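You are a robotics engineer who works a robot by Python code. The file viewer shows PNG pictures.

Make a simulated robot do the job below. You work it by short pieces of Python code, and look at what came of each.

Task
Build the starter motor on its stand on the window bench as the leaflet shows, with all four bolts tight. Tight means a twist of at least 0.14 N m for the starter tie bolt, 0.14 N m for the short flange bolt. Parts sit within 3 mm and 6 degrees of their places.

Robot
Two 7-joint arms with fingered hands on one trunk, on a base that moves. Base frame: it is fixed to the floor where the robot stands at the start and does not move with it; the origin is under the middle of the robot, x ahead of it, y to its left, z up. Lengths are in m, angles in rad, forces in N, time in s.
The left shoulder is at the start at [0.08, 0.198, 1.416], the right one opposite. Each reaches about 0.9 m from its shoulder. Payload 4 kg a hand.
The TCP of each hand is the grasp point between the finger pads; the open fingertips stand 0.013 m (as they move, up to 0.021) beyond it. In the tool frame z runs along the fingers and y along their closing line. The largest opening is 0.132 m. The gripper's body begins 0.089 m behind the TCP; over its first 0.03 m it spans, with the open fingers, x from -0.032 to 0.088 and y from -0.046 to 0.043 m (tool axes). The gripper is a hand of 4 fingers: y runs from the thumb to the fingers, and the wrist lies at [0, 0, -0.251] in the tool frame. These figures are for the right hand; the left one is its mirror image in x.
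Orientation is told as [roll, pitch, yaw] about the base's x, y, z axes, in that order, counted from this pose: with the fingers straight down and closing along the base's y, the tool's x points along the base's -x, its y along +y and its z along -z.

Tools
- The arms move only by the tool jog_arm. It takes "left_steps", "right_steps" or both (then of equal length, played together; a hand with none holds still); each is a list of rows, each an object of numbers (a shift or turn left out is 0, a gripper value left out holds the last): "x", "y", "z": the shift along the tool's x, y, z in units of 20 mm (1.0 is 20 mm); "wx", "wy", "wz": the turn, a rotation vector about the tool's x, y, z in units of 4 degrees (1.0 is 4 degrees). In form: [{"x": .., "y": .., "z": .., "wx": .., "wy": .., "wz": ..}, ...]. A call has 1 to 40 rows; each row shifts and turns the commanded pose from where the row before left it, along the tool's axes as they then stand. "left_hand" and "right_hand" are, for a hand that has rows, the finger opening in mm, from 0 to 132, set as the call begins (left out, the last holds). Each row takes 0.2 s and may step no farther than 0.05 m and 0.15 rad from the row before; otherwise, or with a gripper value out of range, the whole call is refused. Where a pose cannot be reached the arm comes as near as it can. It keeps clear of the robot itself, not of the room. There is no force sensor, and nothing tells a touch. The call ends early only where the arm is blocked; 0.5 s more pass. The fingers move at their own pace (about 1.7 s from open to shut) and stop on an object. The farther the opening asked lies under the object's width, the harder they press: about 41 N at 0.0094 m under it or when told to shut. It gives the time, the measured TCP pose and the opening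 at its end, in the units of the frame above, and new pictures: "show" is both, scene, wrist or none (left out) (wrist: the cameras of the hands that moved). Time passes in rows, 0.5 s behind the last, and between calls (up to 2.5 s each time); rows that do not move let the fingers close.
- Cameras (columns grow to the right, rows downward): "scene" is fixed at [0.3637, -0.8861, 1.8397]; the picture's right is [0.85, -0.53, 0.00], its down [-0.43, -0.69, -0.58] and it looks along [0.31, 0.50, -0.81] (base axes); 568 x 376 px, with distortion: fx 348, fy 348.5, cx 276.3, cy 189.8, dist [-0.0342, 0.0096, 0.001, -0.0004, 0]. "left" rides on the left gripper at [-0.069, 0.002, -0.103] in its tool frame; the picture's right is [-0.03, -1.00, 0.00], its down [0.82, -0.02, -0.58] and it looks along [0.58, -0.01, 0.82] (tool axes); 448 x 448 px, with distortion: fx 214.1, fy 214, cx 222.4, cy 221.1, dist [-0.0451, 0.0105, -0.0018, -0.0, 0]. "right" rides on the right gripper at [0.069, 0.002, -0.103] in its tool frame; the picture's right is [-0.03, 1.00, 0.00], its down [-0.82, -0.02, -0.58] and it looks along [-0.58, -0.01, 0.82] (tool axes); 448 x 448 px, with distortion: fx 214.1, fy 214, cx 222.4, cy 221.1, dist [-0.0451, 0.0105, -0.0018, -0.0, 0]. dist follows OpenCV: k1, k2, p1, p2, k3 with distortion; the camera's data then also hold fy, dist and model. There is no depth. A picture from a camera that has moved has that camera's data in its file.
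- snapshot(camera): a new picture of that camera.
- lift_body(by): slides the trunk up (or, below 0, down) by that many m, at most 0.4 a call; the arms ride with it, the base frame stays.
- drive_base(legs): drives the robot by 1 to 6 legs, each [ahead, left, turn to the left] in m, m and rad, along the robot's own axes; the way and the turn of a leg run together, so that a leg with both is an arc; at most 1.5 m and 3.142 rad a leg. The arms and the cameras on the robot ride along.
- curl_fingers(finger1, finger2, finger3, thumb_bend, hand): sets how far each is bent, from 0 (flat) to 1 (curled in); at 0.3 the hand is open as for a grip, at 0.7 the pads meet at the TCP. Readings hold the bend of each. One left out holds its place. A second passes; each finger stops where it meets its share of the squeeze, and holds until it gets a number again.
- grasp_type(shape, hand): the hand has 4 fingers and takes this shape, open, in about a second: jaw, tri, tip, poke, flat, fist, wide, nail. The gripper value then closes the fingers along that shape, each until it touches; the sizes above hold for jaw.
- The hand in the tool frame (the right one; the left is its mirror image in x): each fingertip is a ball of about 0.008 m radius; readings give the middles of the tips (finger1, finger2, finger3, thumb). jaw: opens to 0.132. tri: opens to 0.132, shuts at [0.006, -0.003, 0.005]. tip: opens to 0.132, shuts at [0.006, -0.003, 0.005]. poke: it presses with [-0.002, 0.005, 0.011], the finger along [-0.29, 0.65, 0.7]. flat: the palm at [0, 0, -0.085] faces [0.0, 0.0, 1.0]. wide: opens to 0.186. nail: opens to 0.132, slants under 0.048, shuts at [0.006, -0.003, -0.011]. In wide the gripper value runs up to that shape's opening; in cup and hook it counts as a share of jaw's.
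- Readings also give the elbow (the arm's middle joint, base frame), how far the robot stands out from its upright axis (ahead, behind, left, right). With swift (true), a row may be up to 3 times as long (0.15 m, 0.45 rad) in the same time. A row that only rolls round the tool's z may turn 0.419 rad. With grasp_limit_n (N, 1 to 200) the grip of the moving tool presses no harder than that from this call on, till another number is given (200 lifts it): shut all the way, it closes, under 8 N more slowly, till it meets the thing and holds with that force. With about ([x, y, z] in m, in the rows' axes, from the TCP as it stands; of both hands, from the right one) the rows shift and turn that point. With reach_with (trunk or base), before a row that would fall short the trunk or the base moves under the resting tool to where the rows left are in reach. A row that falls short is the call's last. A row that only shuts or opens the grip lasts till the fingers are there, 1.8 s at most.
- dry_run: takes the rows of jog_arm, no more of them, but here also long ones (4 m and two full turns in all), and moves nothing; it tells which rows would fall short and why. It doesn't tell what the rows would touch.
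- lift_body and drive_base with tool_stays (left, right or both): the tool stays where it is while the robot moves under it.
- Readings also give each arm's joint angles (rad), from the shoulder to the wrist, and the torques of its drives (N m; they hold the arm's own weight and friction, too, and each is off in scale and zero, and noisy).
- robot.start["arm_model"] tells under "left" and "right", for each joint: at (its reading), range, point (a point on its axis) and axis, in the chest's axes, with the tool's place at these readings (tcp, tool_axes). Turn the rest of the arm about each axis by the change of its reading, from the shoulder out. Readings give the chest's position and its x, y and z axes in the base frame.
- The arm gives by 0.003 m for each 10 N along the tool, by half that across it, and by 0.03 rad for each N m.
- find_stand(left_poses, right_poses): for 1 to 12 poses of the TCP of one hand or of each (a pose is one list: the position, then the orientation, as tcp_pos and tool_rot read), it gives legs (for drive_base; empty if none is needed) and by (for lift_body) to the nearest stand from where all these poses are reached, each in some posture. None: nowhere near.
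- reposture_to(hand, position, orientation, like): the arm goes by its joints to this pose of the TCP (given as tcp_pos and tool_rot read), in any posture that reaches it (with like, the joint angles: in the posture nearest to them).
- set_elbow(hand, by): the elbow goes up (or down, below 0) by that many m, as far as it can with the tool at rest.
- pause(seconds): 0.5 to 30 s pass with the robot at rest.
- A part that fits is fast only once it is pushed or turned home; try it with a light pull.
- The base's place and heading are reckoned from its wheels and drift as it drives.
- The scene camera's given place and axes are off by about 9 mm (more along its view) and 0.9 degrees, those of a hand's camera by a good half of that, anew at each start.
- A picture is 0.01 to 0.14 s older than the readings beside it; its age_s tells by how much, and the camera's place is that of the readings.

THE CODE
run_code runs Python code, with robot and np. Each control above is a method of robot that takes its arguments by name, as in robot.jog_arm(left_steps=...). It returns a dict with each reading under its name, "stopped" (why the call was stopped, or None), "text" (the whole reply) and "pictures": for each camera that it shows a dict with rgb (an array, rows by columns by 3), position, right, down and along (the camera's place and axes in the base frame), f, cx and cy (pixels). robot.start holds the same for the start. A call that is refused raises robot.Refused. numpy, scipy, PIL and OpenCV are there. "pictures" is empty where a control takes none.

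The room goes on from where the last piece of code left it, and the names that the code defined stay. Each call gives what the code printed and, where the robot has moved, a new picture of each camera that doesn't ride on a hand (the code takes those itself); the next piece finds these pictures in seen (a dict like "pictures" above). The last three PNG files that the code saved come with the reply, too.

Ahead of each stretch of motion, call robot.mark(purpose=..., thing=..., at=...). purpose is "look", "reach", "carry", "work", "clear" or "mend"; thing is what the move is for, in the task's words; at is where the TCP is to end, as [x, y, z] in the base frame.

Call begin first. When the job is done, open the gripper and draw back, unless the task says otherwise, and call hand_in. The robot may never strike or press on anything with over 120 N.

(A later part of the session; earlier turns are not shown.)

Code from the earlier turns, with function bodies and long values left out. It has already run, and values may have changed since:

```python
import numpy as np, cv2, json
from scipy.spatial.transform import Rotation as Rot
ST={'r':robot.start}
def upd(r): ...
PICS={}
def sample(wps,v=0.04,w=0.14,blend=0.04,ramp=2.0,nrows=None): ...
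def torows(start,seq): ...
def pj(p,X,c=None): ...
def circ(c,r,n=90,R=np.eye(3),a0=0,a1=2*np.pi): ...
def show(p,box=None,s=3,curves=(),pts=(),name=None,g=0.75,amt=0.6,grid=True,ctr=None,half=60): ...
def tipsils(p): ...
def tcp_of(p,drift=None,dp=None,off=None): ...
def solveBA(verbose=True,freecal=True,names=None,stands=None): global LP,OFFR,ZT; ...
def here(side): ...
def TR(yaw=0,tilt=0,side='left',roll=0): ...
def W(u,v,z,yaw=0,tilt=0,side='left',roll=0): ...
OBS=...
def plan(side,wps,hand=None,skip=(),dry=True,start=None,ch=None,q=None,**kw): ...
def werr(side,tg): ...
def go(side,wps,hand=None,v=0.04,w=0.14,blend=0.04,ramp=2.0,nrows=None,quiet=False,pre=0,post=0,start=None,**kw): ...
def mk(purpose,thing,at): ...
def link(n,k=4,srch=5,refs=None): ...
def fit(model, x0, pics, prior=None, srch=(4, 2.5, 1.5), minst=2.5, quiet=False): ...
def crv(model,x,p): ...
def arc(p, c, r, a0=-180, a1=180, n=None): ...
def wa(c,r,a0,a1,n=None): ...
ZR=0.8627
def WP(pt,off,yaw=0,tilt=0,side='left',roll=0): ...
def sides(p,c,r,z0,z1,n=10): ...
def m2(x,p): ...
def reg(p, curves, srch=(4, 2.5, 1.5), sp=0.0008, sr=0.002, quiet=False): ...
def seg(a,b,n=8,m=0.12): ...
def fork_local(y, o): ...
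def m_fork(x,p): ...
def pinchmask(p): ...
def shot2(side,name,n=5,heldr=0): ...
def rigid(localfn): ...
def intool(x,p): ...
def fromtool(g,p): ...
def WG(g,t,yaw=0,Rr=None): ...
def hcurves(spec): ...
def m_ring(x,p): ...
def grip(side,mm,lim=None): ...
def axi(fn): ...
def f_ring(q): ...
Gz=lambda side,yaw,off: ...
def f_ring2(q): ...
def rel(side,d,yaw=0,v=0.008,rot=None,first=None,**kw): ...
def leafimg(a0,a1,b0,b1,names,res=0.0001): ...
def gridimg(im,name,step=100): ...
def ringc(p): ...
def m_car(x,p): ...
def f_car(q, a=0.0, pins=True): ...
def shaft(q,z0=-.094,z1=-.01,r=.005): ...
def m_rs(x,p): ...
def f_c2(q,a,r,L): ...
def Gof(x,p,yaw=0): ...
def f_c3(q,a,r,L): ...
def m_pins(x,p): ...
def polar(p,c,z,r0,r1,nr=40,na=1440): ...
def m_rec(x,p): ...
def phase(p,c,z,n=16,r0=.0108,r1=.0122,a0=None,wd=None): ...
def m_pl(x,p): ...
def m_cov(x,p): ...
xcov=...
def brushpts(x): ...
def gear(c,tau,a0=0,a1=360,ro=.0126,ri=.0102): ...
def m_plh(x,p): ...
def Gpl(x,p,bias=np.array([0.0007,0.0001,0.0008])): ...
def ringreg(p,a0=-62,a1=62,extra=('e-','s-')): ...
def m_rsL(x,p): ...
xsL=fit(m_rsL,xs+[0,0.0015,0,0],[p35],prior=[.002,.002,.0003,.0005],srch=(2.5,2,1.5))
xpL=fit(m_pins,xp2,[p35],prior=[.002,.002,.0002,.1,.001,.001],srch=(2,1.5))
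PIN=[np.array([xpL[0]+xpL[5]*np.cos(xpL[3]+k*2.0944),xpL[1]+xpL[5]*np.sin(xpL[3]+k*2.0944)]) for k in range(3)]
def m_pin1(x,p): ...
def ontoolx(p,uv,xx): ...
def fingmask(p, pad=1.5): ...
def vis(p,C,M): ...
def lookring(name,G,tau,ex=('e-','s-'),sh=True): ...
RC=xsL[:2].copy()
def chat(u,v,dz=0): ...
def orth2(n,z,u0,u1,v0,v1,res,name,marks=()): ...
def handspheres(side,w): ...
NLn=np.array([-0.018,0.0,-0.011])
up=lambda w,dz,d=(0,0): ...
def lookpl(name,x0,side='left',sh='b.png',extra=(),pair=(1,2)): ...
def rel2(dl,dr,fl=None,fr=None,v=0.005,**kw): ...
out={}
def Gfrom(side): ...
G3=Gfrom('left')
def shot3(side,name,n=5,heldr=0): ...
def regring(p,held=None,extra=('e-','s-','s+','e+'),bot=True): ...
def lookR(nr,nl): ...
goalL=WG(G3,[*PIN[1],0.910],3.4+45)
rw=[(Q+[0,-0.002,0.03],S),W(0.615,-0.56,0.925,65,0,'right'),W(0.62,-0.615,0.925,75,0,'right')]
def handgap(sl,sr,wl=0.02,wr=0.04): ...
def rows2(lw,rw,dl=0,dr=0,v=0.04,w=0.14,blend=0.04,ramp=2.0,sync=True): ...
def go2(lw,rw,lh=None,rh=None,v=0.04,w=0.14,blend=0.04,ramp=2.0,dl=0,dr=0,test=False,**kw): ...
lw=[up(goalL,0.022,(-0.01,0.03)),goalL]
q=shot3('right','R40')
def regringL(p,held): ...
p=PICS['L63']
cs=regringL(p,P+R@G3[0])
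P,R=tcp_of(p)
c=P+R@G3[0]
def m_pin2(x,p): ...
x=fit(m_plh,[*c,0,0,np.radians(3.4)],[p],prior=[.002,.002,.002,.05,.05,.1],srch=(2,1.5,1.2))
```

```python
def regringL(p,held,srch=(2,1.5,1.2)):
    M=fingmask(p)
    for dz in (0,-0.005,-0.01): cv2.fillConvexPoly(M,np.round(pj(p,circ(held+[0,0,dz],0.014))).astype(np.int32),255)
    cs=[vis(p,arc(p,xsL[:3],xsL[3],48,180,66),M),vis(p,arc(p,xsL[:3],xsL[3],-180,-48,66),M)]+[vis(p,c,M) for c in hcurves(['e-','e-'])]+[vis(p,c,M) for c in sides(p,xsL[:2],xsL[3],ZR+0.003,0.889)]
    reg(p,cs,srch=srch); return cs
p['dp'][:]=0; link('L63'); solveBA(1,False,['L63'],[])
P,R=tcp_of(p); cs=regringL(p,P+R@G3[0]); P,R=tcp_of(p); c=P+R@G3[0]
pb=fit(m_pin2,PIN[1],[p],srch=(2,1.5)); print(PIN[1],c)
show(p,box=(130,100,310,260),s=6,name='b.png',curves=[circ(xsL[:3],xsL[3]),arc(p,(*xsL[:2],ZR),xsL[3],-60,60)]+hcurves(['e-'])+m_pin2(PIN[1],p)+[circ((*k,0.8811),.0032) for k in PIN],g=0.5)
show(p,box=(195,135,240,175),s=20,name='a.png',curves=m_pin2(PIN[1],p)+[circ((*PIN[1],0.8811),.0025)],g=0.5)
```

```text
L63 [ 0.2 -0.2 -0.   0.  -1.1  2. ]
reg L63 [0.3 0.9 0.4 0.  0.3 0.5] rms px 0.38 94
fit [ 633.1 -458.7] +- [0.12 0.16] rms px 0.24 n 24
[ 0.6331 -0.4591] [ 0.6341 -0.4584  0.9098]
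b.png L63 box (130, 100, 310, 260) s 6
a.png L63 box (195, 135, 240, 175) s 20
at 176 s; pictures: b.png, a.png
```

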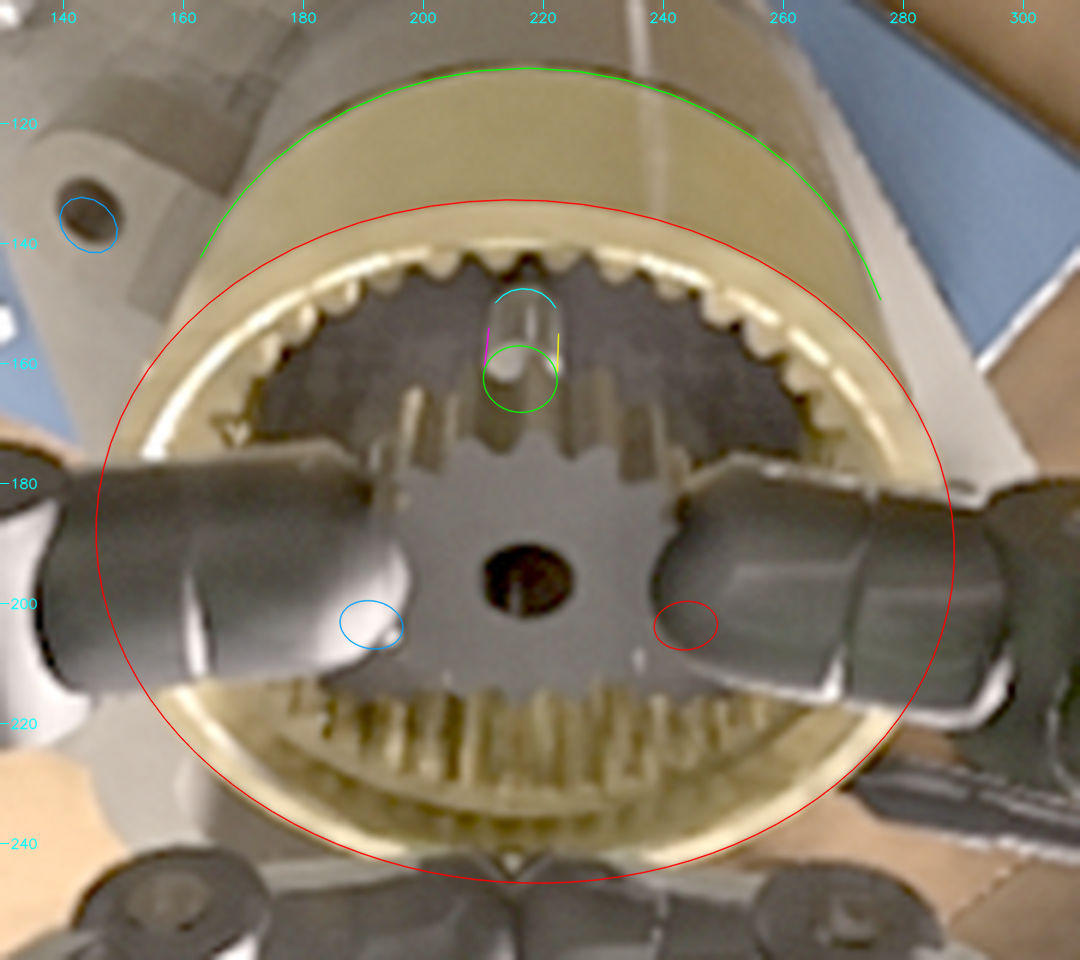

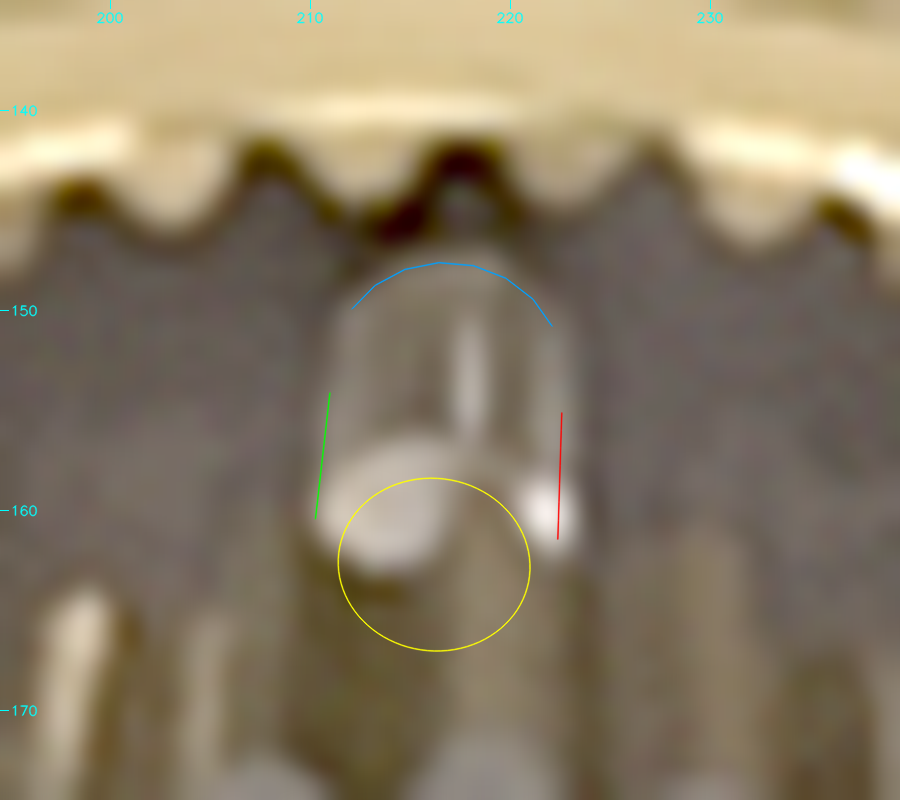

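```python
G3=(np.array([-0.0176,-0.0006,-0.0126]),G3[1])
r=rel('left',[-0.0011,-0.0007,-0.0115],first=[-0.0011,-0.0007,-0.003],v=0.006); print(r['left_fingertips'])
```

```text
left 4 rows; at [ 0.6405 -0.4781  0.8894] err mm [-1.2 -1.6  0.7] deg [-0.02  0.06  0.04] grip 0.0079 q [-0.614, -0.133, 0.401, 1.543, 2.536, 2.058, 0.424] t 177.5
[[-0.018, 0.0165, -0.0103], [0.0178, 0.0062, -0.012], [0.018, -0.0064, -0.011], [-0.0179, -0.0174, -0.0119]]
at 178 s; pictures: scene
```

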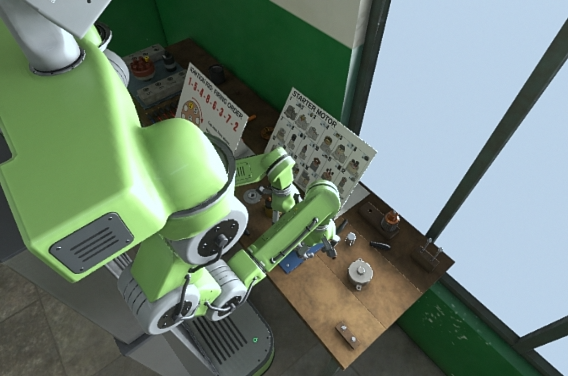

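```python
def lookL(n):
    p=shot3('left',n); p['dp']=PICS['L63']['dp'].copy()
    M=fingmask(p); P,R=tcp_of(p); held=P+R@G3[0]
    for dz in (0,-0.005,-0.01): cv2.fillConvexPoly(M,np.round(pj(p,circ(held+[0,0,dz],0.014))).astype(np.int32),255)
    cs=[vis(p,arc(p,xsL[:3],xsL[3],-180,180,180),M),vis(p,arc(p,(*xsL[:2],ZR),xsL[3],-40,40,30),M)]+[vis(p,c,M) for c in sides(p,xsL[:2],xsL[3],ZR+0.003,0.889)]
    reg(p,cs,srch=(3,2,1.5)); P,R=tcp_of(p); c=P+R@G3[0]; print('planet',c,'to pin',np.array([0.6331,-0.4588])-c[:2],p['tips'][[0,3]])
    show(p,box=(125,110,310,275),s=6,name='b.png',curves=crv(lambda x,p:cs,0,p)+m_pin2([0.6331,-0.4588],p)+[gear(c,4.5),circ(c,.0033)],g=0.5)
    return p,c
p=PICS['L63']; M=fingmask(p)
p,c=lookL('L64')
```

```text
reg L64 [ 0.9  1.2 -0.4 -0.4 -0.4 -0. ] rms px 0.21 102
planet [ 0.6329 -0.4596  0.8985] to pin [0.0002 0.0008] [[-0.018   0.0165 -0.0103]
 [-0.0179 -0.0174 -0.0119]]
b.png L64 box (125, 110, 310, 275) s 6
at 178 s; pictures: b.png
```

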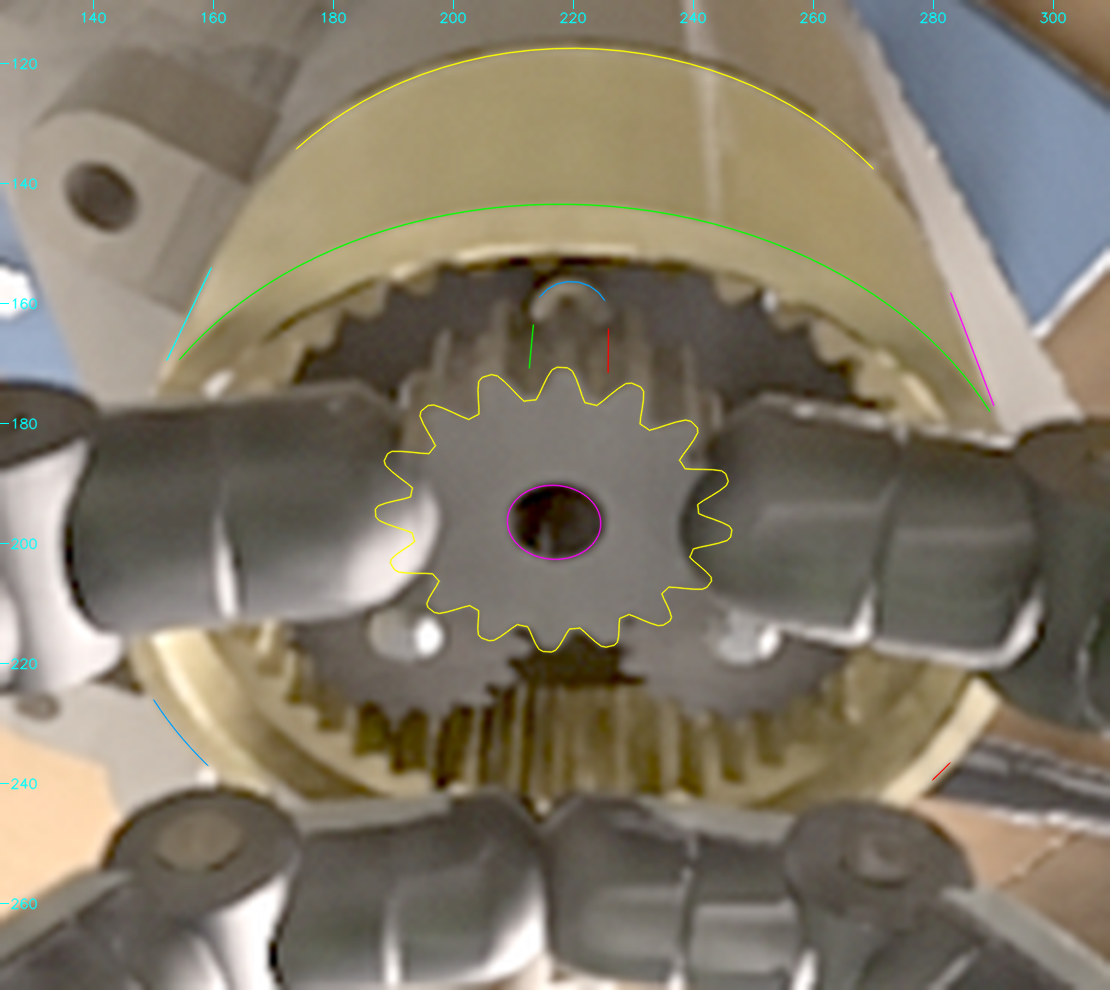

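```python
r=rel('left',[0.0001,0.0006,-0.0008],v=0.003); print(r['left_fingertips'])
```

```text
left 2 rows; at [ 0.6414 -0.4774  0.8884] err mm [-0.3 -1.   0.3] deg [ 0.08 -0.01 -0.03] grip 0.0079 q [-0.613, -0.133, 0.4, 1.543, 2.538, 2.054, 0.426] t 178.1
[[-0.018, 0.0165, -0.0103], [0.0178, 0.0062, -0.012], [0.018, -0.0064, -0.011], [-0.0179, -0.0174, -0.0119]]
at 178 s; pictures: scene
```

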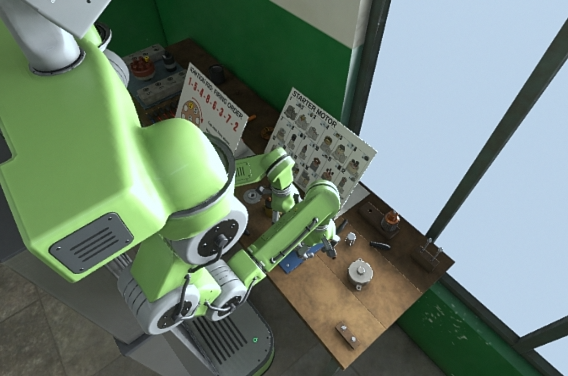

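```python
p,c=lookL('L65')
```

```text
reg L65 [-0.1  0.8 -0.2 -0.6 -0.6  0. ] rms px 0.21 103
planet [ 0.6327 -0.4592  0.8978] to pin [0.0004 0.0004] [[-0.018   0.0165 -0.0103]
 [-0.0179 -0.0174 -0.0119]]
b.png L65 box (125, 110, 310, 275) s 6
at 178 s; pictures: b.png
```

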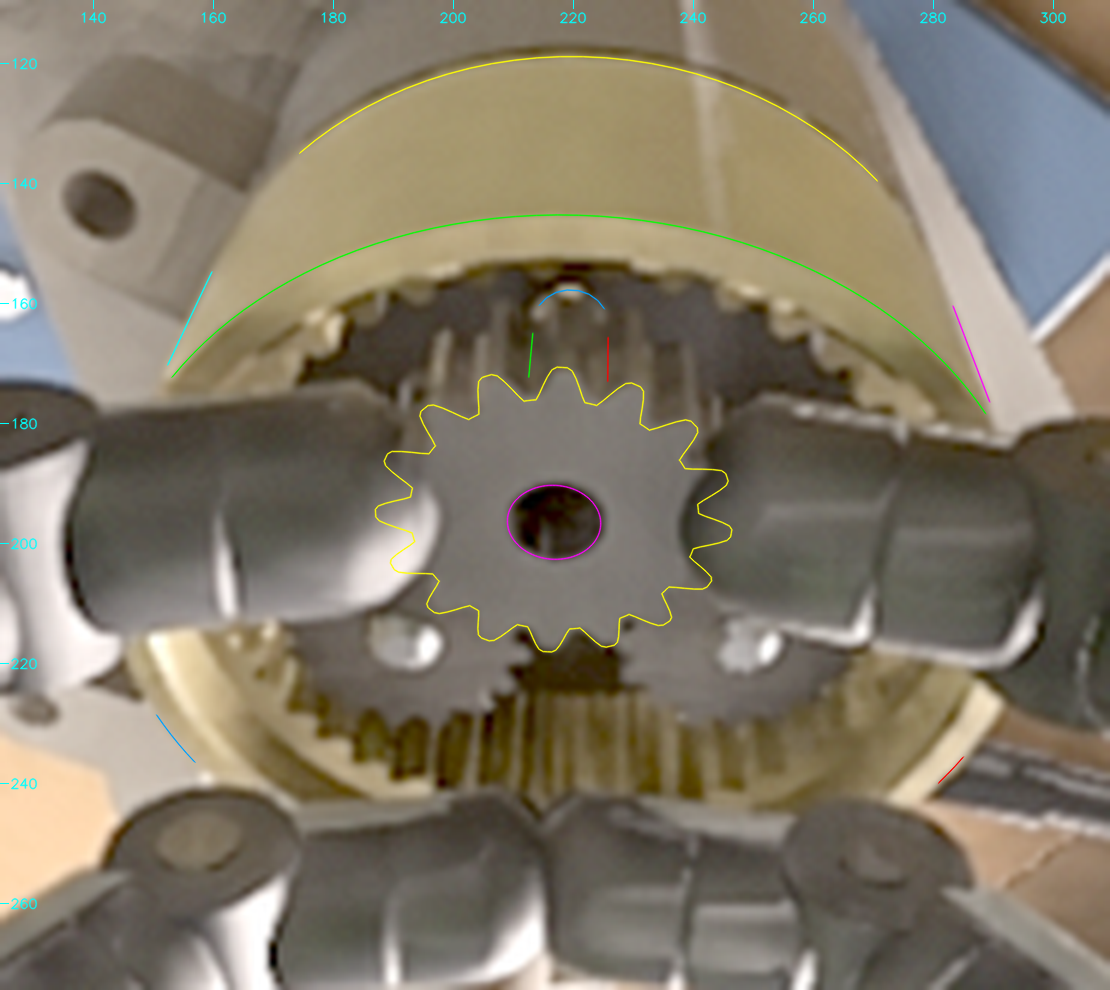

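```python
r=grip('left',26)
```

```text
left tips [[-0.0181, 0.0217, -0.0117], [0.0177, 0.021, -0.0109], [0.0183, -0.0211, -0.0112], [-0.0177, -0.0207, -0.0105]] bend [0.67, 0.68, 0.67, 0.51] grip 0.0265 t 179.6
at 180 s; pictures: scene
```

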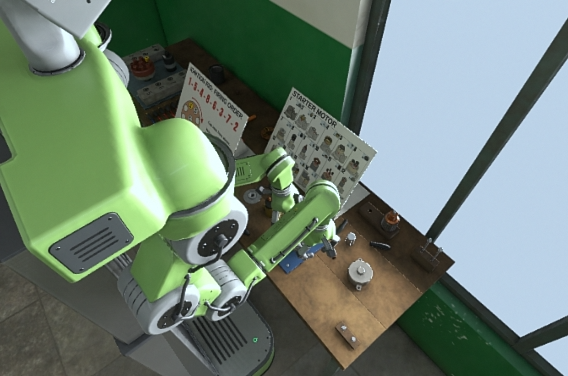

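```python
p=shot3('left','L66'); p['dp']=PICS['L65']['dp'].copy(); q=shot3('right','R41'); q['dp']=PICS['R40']['dp'].copy()
cs=[circ((*k,0.880),.0126) for k in PIN]
show(p,box=(125,110,310,275),s=6,name='b.png',curves=cs,g=0.5); show(q,ctr=[*RC,0.88],half=50,s=8,name='c.png',curves=cs,g=0.6)
```

```text
b.png L66 box (125, 110, 310, 275) s 6
c.png R41 box (187, 253, 287, 353) s 8
at 180 s; pictures: b.png, c.png
```

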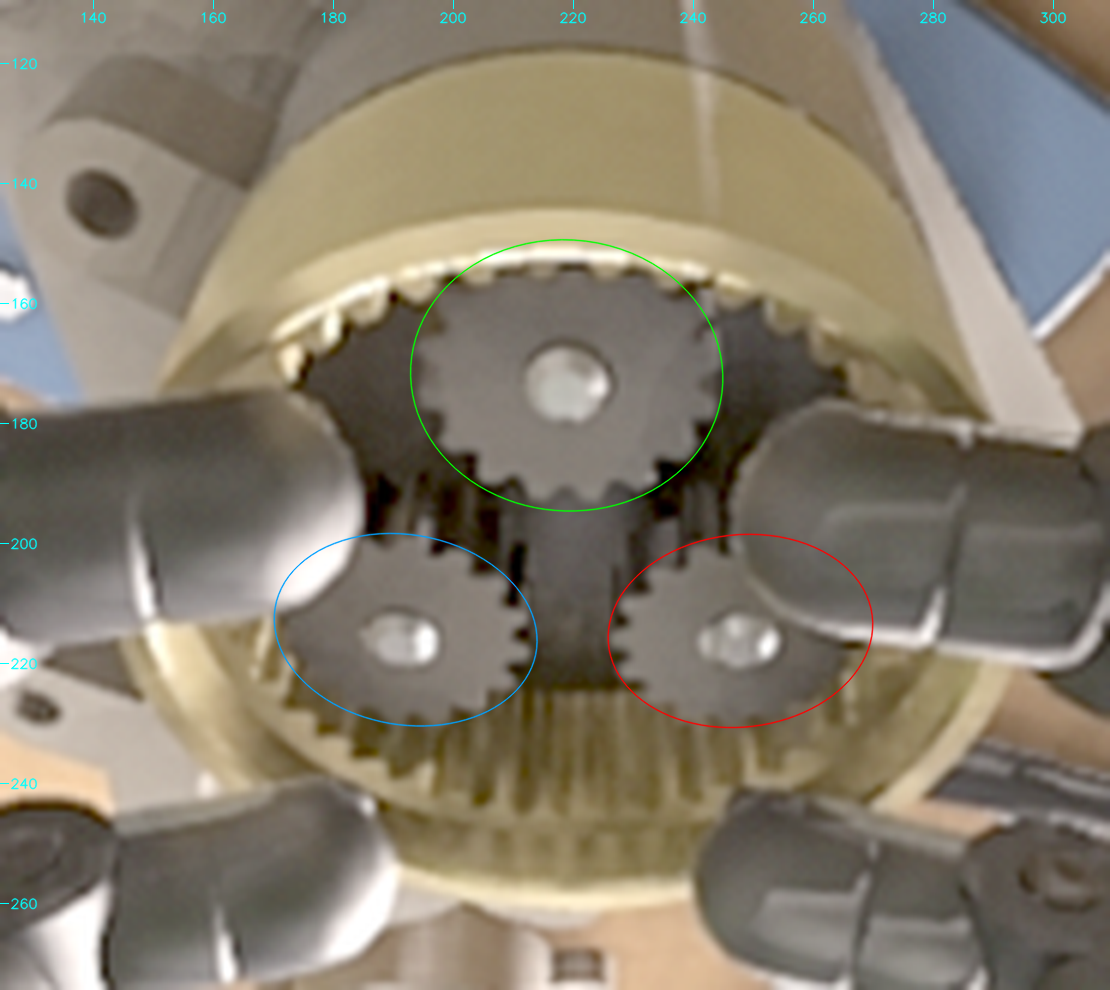

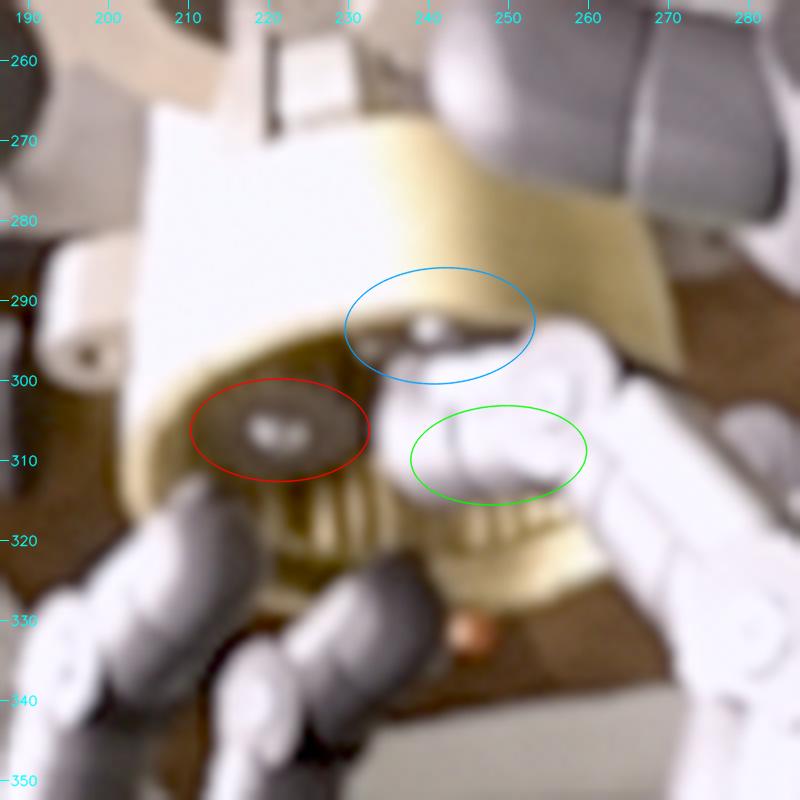

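```python
cv_=WP([0.6479,-0.2501,0.7719],NLn,-68,14)
P,R=here('left')
lw=[(P+[0,0.003,0.03],R),W(0.65,-0.29,0.915,-68,14),up(cv_,0.06),up(cv_,0.010)]
plan('left',lw,hand=38,skip=('cover',),blend=0.03)
mk('reach','cover disc',cv_[0])
r=go('left',lw,hand=38,v=0.035,blend=0.03,ramp=2.5)
```

```text
left 11 rows; every row is in reach | close: {('hand', 'motor'): (0.006, 0), ('hand', 'solenoid'): (0.029, 26), ('hand', 'card'): (0.027, 34), ('hand', 'bench'): (0.014, 34)} of 35 | ik 0.0002 [ 0.06 -0.11  0.04  1.55  2.86  1.69 -0.23]
left 13 rows; at [ 0.6551 -0.2673  0.7749] err mm [-0.3  1.4 -0.7] deg [ 0.1   0.19 -0.37] grip 0.0368 q [0.063, -0.213, 0.253, 1.442, 2.861, 1.695, -0.239] t 182.7
at 183 s; pictures: scene
```

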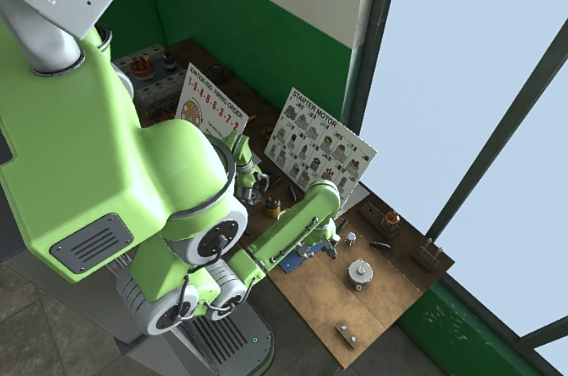

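```python
def m_cov2(x,p):
    u,v,dz=x; M=p.get('_M'); 
    if M is None: M=p['_M']=fingmask(p)
    if '_cv' not in p:
        p['_cv']=[vis(p,c,M)[1] for c in [arc(p,(u,v,0.7634),.0343,60,300,60),arc(p,(u,v,0.7724),.0139,-180,180,60),arc(p,(u,v,0.760),.0343,-50,50,24)]]
    return list(zip([arc(p,(u,v,0.7634+dz),.0343,60,300,60),arc(p,(u,v,0.7724+dz),.0139,-180,180,60),arc(p,(u,v,0.760+dz),.0343,-50,50,24)],p['_cv']))
def lookcov(n):
    p=shot3('left',n); link(n); solveBA(1,False,[n],[])
    x=fit(m_cov2,[*xcov[:2],0],[p],prior=[.003,.003,.0007],srch=(4,2.5,1.5))
    P,R=tcp_of(p); T=[P+R@p['tips'][i] for i in (0,3)]; print('tips',np.round(T,4),'boss top - tipmid',np.array([x[0],x[1],0.7724+x[2]])-np.mean(T,0))
    show(p,s=2,name='a.png',curves=crv(m_cov2,x,p)+tipsils(p)); return p,x
p,x=lookcov('L67')
```

```text
L67 [0. 0. 0. 0. 0. 0.]
fit [ 647.5 -248.7   -1.2] +- [0.07 0.13 0.17] rms px 0.34 n 114
tips [[ 0.6224 -0.2589  0.7805]
 [ 0.673  -0.2384  0.7807]] boss top - tipmid [-0.0002 -0.     -0.0094]
a.png L67 box (0, 0, 448, 448) s 2
at 183 s; pictures: a.png
```

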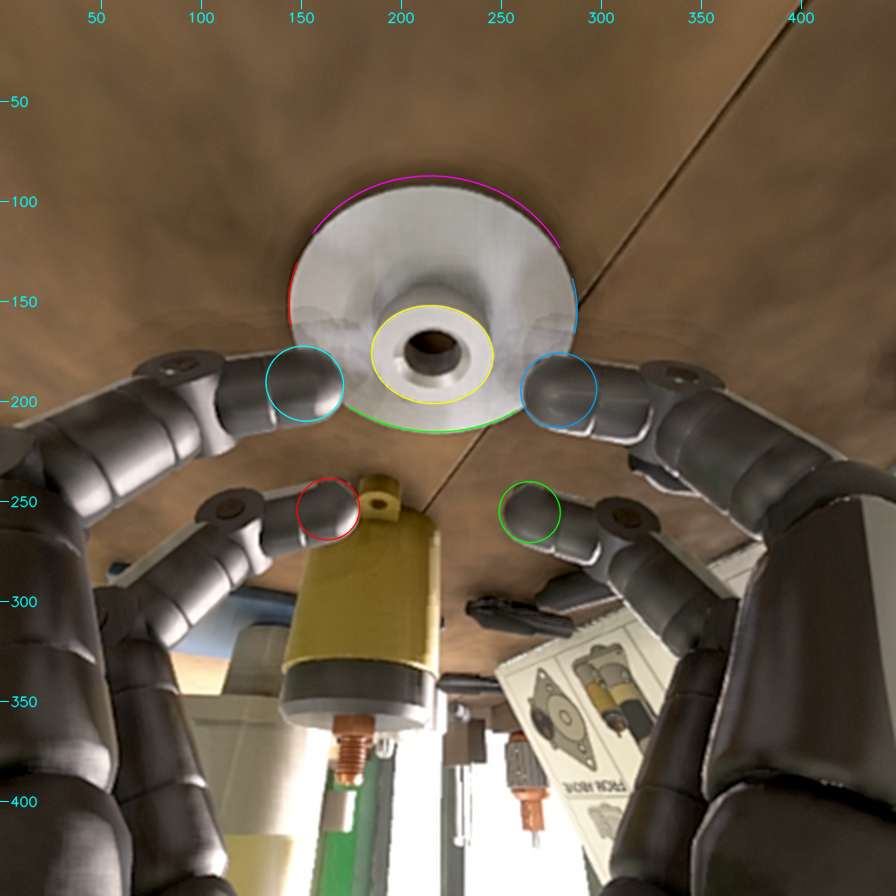

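```python
p=PICS['L67']
def m_cov3(x,p):
    u,v,zt,zb,r,rb=x
    return [arc(p,(u,v,zt),r,-75,75,50),arc(p,(u,v,zt),r,150,210,16),arc(p,(u,v,zb),rb,-180,180,60),arc(p,(u,v,zt),rb,-50,50,16)]
xx=fit(m_cov3,[0.6475,-0.2487,0.7625,0.7712,0.0343,0.0139],[p],prior=[.003,.003,.002,.002,.0003,.0003],srch=(3,2,1.5))
show(p,box=(135,75,300,225),s=7,name='a.png',g=0.6,curves=m_cov3(xx,p)+[arc(p,(*xx[:2],0.76),.0343,-70,70)])
```

```text
fit [ 647.7 -249.2  762.4  770.4   34.2   14. ] +- [0.16 0.43 0.65 0.59 0.25 0.11] rms px 0.17 n 138
a.png L67 box (135, 75, 300, 225) s 7
at 183 s; pictures: a.png
```

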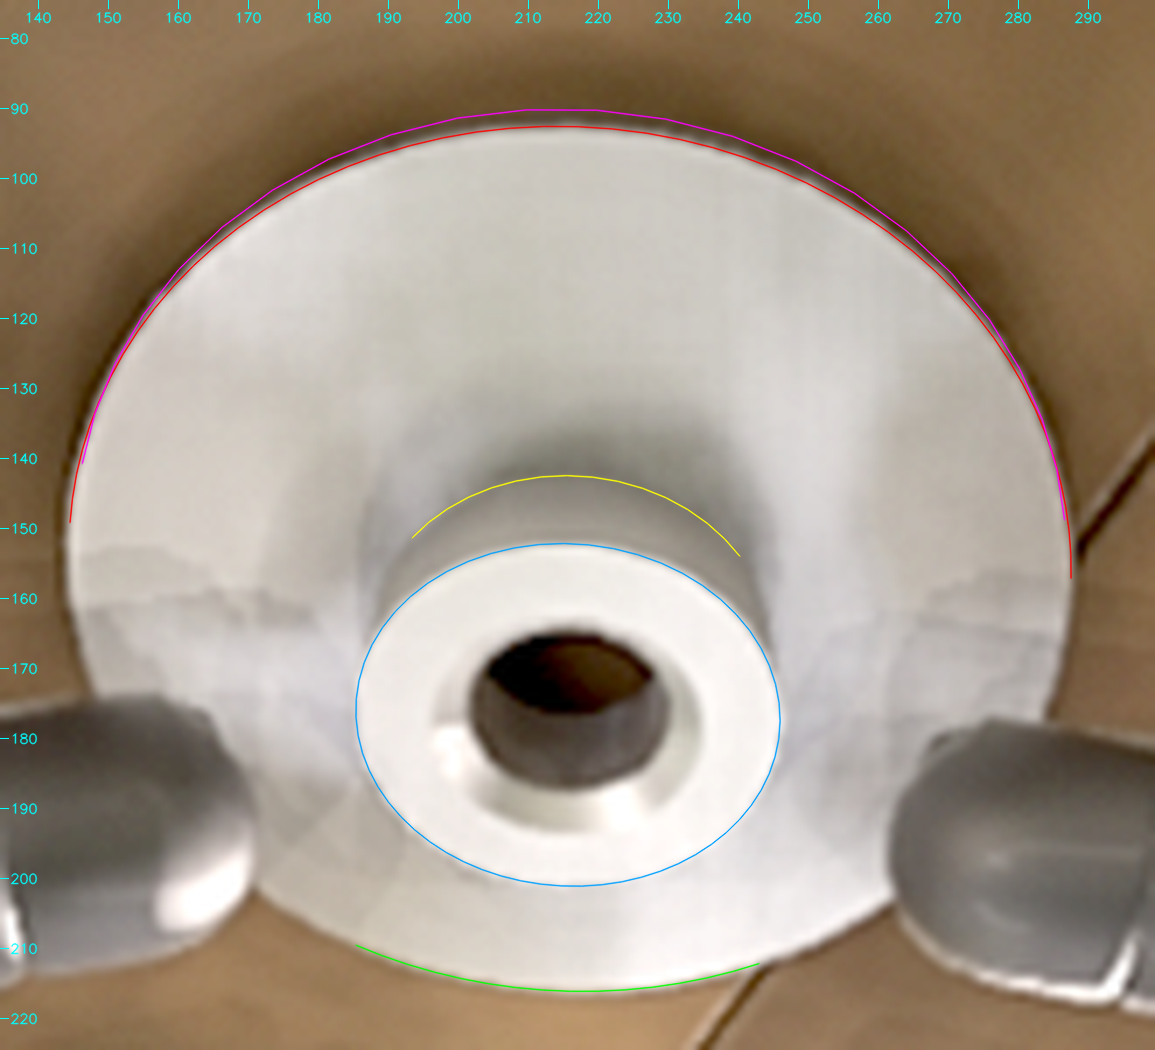

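```python
t=W(0.6477,-0.2492,0.7600,-68)
lw=[up(t,0.010),up(t,0.004)]
plan('left',lw,hand=24,skip=('cover','bench'),blend=0.004)
r=go('left',lw,hand=24,v=0.008,blend=0.004,grasp_limit_n=16); print(r['left_fingertips'])
```

```text
left 4 rows; every row is in reach | close: {('hand', 'card'): (0.027, 0)} of 4 | ik 0.0002 [-0.06 -0.17  0.26  1.38  2.6   1.76 -0.11]
left 6 rows; at [ 0.6484 -0.2505  0.7651] err mm [ 0.7 -1.3  1.1] deg [0.12 0.03 0.06] grip 0.0224 q [-0.063, -0.171, 0.26, 1.379, 2.592, 1.768, -0.108] t 184.2
[[-0.0186, 0.0189, -0.0109], [0.0184, 0.0204, -0.0106], [0.0186, -0.0204, -0.011], [-0.0181, -0.0199, -0.0111]]
at 184 s; pictures: scene
```

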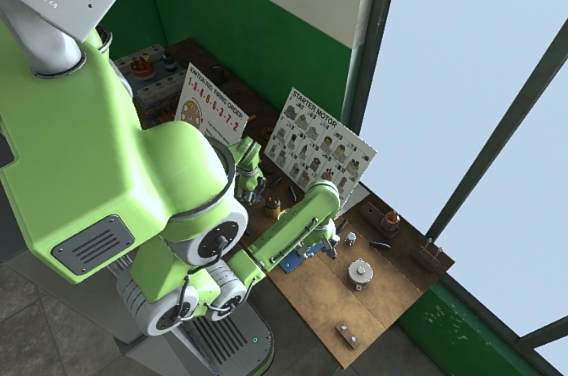

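```python
def m_cov2(x,p):
    u,v,dz=x[:3]
    C=lambda u,v,dz:[arc(p,(u,v,0.7624+dz),.0342,-180,180,120),arc(p,(u,v,0.7704+dz),.014,-180,180,60)]
    if '_cv' not in p: M=fingmask(p); p['_cv']=[vis(p,c,M)[1] for c in C(u,v,dz)]
    return list(zip(C(u,v,dz),p['_cv']))
def lookcov(n,x0=None):
    p=shot3('left',n)
    x=fit(m_cov2,[0.6477,-0.2492,0] if x0 is None else x0,[p],prior=[.003,.003,.001],srch=(4,2.5,1.5))
    P,R=tcp_of(p); T=[P+R@t for t in p['tips']]; print('tips',np.round(T,4),'disc top - tipmid',np.array([x[0],x[1],0.7624+x[2]])-np.mean(T,0),'in tool',R.T@(np.array([x[0],x[1],0.7624+x[2]])-P))
    show(p,box=(110,110,330,300),s=5,name='a.png',curves=crv(m_cov2,x,p)+tipsils(p)); return p,x
p,x=lookcov('L68')
```

```text
fit [ 648.2 -249.9    1.6] +- [0.06 0.07 0.13] rms px 0.17 n 122
tips [[ 0.6239 -0.2404  0.7761]
 [ 0.6364 -0.2753  0.7757]
 [ 0.6743 -0.2601  0.7761]
 [ 0.66   -0.2263  0.7763]] disc top - tipmid [-0.0005  0.0006 -0.0121] in tool [-0.0006 -0.      0.0012]
a.png L68 box (110, 110, 330, 300) s 5
at 184 s; pictures: a.png
```

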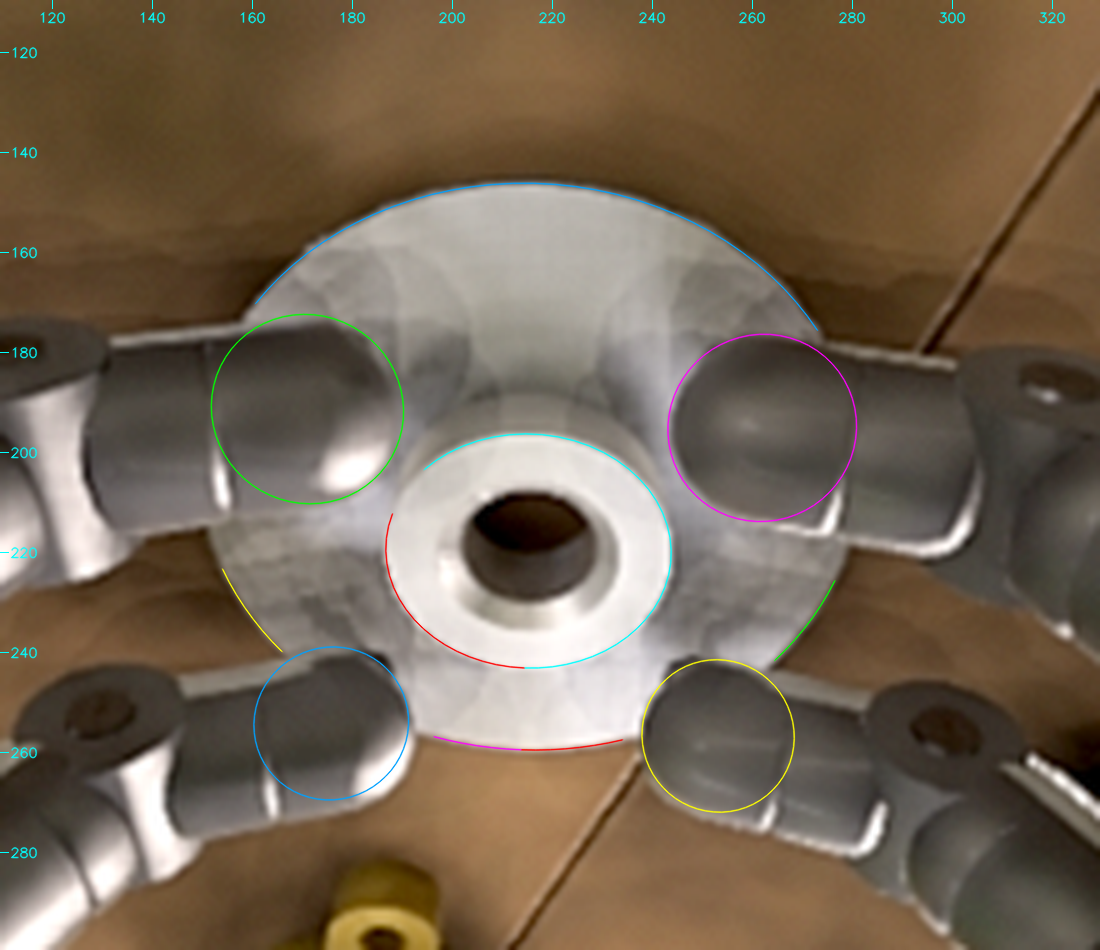

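```python
r=rel('left',[-0.0004,0.0005,-0.0044],v=0.004); print(r['left_fingertips'])
r=grip('left',0,16)
```

```text
left 3 rows; at [ 0.6489 -0.2503  0.761 ] err mm [ 0.9 -0.3  0.2] deg [-0.03  0.04  0.01] grip 0.0231 q [-0.061, -0.164, 0.253, 1.368, 2.601, 1.751, -0.103] t 185.0
[[-0.0185, 0.0202, -0.0107], [0.0184, 0.0204, -0.0106], [0.0186, -0.0204, -0.011], [-0.0181, -0.0199, -0.0111]]
left tips [[-0.0182, 0.0037, -0.0122], [0.0177, 0.0052, -0.0132], [0.0169, -0.005, -0.012], [-0.0185, -0.0061, -0.0125]] bend [0.77, 0.76, 0.76, 0.89] grip 0.0 t 186.7
at 187 s; pictures: scene
```

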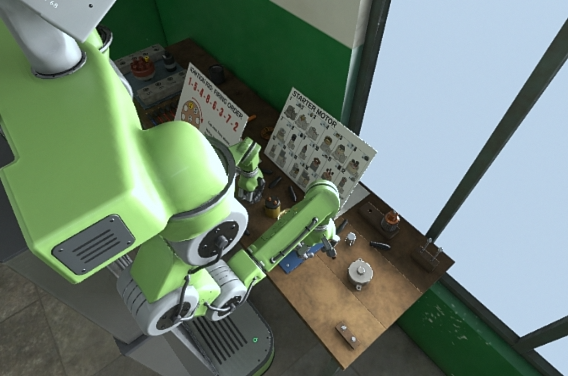

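```python
p,x=lookcov('L69',[0.6482,-0.2499,0.001])
```

```text
fit [ 650.6 -249.8    3.2] +- [0.1  0.13 0.34] rms px 0.35 n 43
tips [[ 0.6384 -0.2349  0.7733]
 [ 0.6505 -0.2687  0.7743]
 [ 0.6597 -0.2642  0.7731]
 [ 0.6474 -0.2309  0.7736]] disc top - tipmid [ 0.0016 -0.0001 -0.008 ] in tool [ 0.0002 -0.002  -0.0045]
a.png L69 box (110, 110, 330, 300) s 5
at 187 s; pictures: a.png
```

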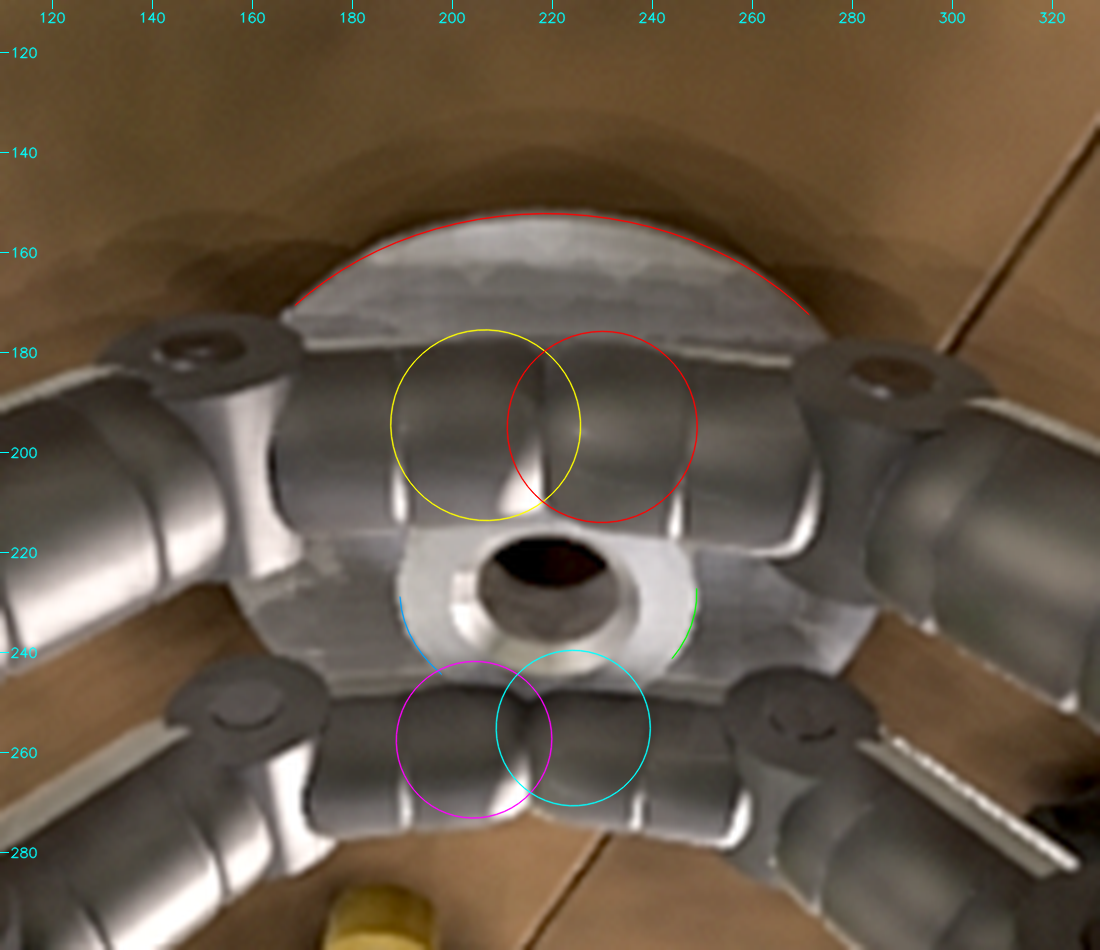

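```python
mk('carry','cover disc',[0.6427,-0.4747,0.885])
r=rel('left',[0,0,0.015],v=0.008,ramp=0); print(r['left_fingertips'])
```

```text
left 2 rows; at [ 0.6471 -0.2498  0.7756] err mm [-1.6  0.6 -0.5] deg [ 0.04 -0.08 -0.03] grip 0.0 q [-0.059, -0.194, 0.284, 1.41, 2.571, 1.813, -0.133] t 187.6
[[-0.0176, 0.0027, -0.0096], [0.018, 0.0051, -0.0111], [0.0176, -0.0048, -0.0115], [-0.0187, -0.005, -0.0122]]
at 188 s; pictures: scene
```

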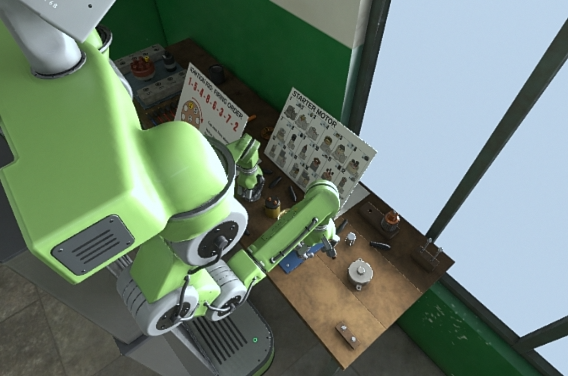

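```python
p=shot3('left','L70')
def m_covh(x,p):
    Rr=Rot.from_rotvec([x[3],x[4],0]).as_matrix(); t=np.array(x[:3])
    C=[wa((0,0,0),.0342,0,360,120),wa((0,0,0.008),.014,0,360,60),wa((0,0,0.008),.0087,0,360,40)]
    C=[c@Rr.T+t for c in C]
    if '_cv' not in p:
        M=fingmask(p,0.8); p['_cv']=[vis(p,c,M)[1] for c in C]
    return list(zip(C,p['_cv']))
P,R=tcp_of(p); c=P+R@np.array([0,-0.0015,-0.004])
xc=fit(m_covh,[*c,0,0],[p],prior=[.003,.003,.002,.05,.05],srch=(4,2.5,1.5)); print(Gof(xc,p)[0],np.degrees(xc[3:]))
show(p,box=(110,110,330,300),s=5,name='a.png',curves=crv(m_covh,xc,p))
q=shot3('right','R42'); show(q,ctr=c,half=50,s=8,name='b.png')
```

```text
fit [ 649.1 -248.5  779.6   72.4  -53.8] +- [ 0.18  0.31  0.32 26.84 22.97] rms px 0.44 n 71
[-0.0004 -0.0023 -0.004 ] [ 4.1507 -3.0852]
a.png L70 box (110, 110, 330, 300) s 5
b.png R42 box (209, 271, 309, 371) s 8
at 188 s; pictures: a.png, b.png
```

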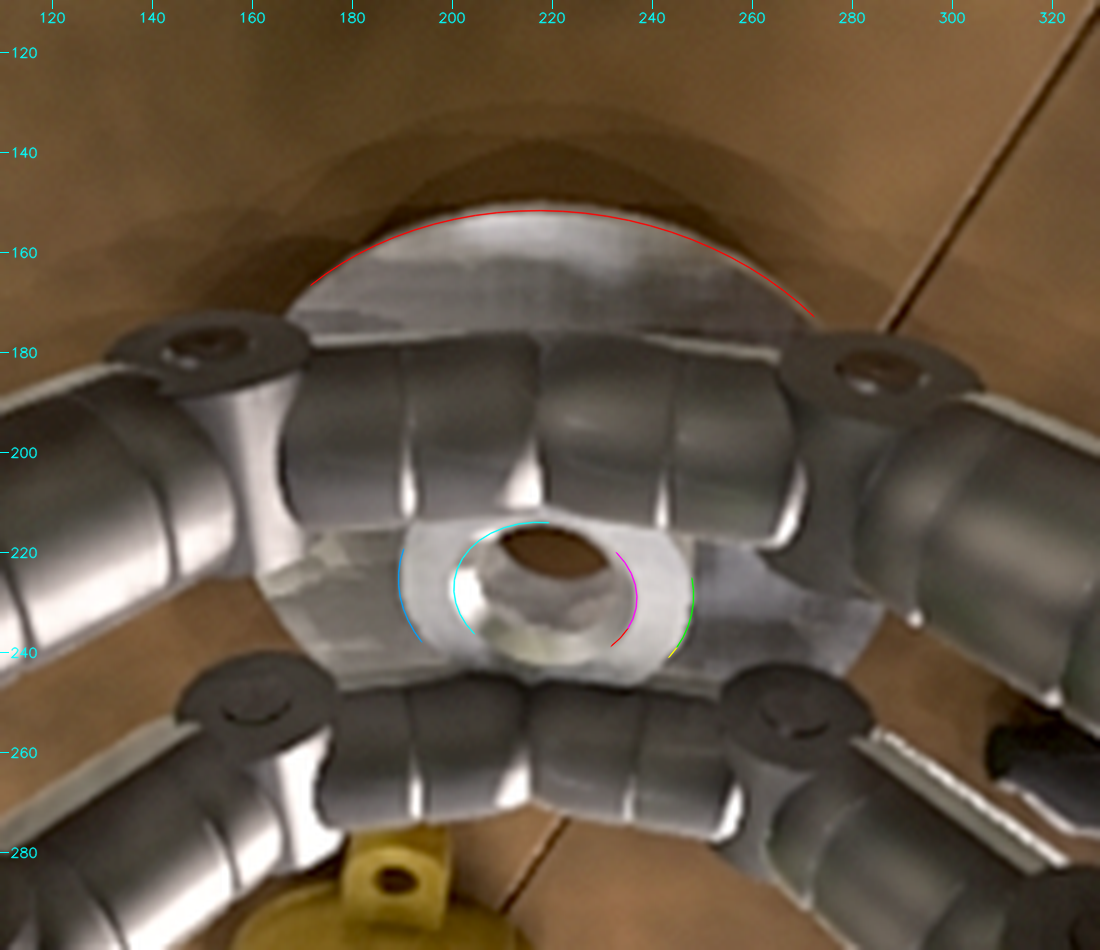

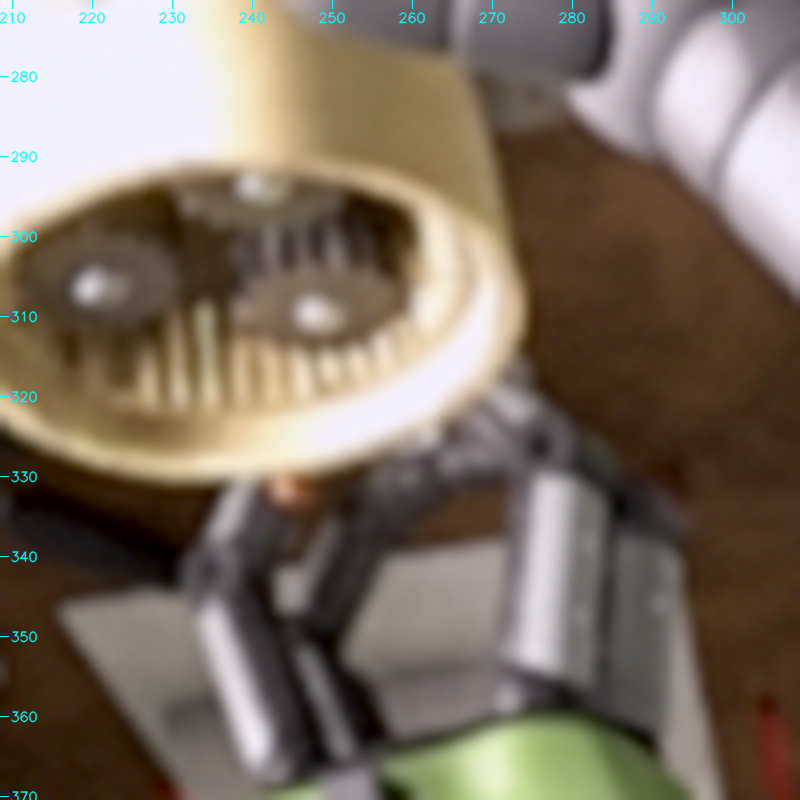

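```python
OBS.pop('cover')
GC=Gof(xc,p)
P,R=here('left')
goal=WG(GC,[*RC,0.902],0); print(goal[0],Rot.from_matrix(goal[1]@TR(-68).T).as_rotvec(degrees=True))
lw=[(P+[0,0.003,0.09],R),(np.array([0.645,-0.31,0.918]),goal[1]),up(goal,0.016,(0,0.03)),goal]
plan('left',lw,hand=0,blend=0.03)
r=go('left',lw,v=0.028,blend=0.03,ramp=3); print(r['left_fingertips'])
```

```text
[ 0.6406 -0.4763  0.8982] [-4.0816  3.0323  0.0419]
left 11 rows; every row is in reach | close: {('hand', 'bench'): (0.028, 0), ('hand', 'motor'): (0.008, 33)} of 34 | ik 0.0002 [-0.61 -0.02  0.42  1.43  2.38  2.32  0.16]
left 15 rows; at [ 0.6416 -0.4774  0.8991] err mm [ 1.  -1.1  0.9] deg [-0.06  0.22  0.08] grip 0.0 q [-0.607, -0.031, 0.429, 1.438, 2.375, 2.332, 0.148] t 191.1
[[-0.0176, 0.0027, -0.0096], [0.0175, 0.0038, -0.0108], [0.0183, -0.0036, -0.01], [-0.019, -0.0043, -0.0114]]
at 191 s; pictures: scene
```

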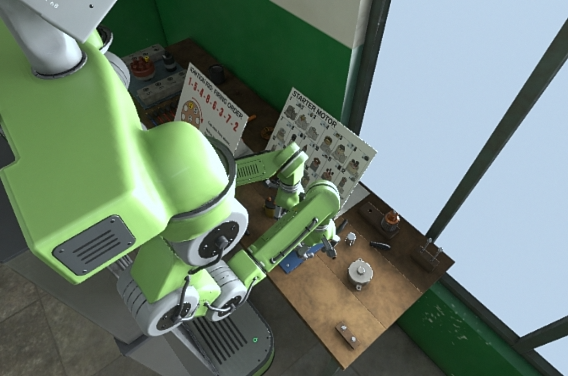

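```python
p=shot3('left','L71'); q=shot3('right','R43'); q['dp']=PICS['R40']['dp'].copy()
link('L71'); solveBA(1,False,['L71'],[])
xc1=fromtool(GC,p); print(xc1)
cs=[circ(xsL[:3],xsL[3])]+hcurves(['e-','e+','s-','s+'])
show(p,box=(100,90,340,300),s=5,name='a.png',curves=crv(m_covh,xc1[:5],p)+cs)
show(q,ctr=xc1[:3],half=60,s=8,name='b.png',curves=[circ(xc1[:3],.0342),circ(xsL[:3],xsL[3])],g=0.9)
```

```text
L71 [-0.5  1.6 -0.   0.3  0.2  1.7]
[ 0.6435 -0.4741  0.9029 -0.0008  0.004   0.0031]
a.png L71 box (100, 90, 340, 300) s 5
b.png R43 box (179, 262, 299, 382) s 8
at 191 s; pictures: a.png, b.png
```

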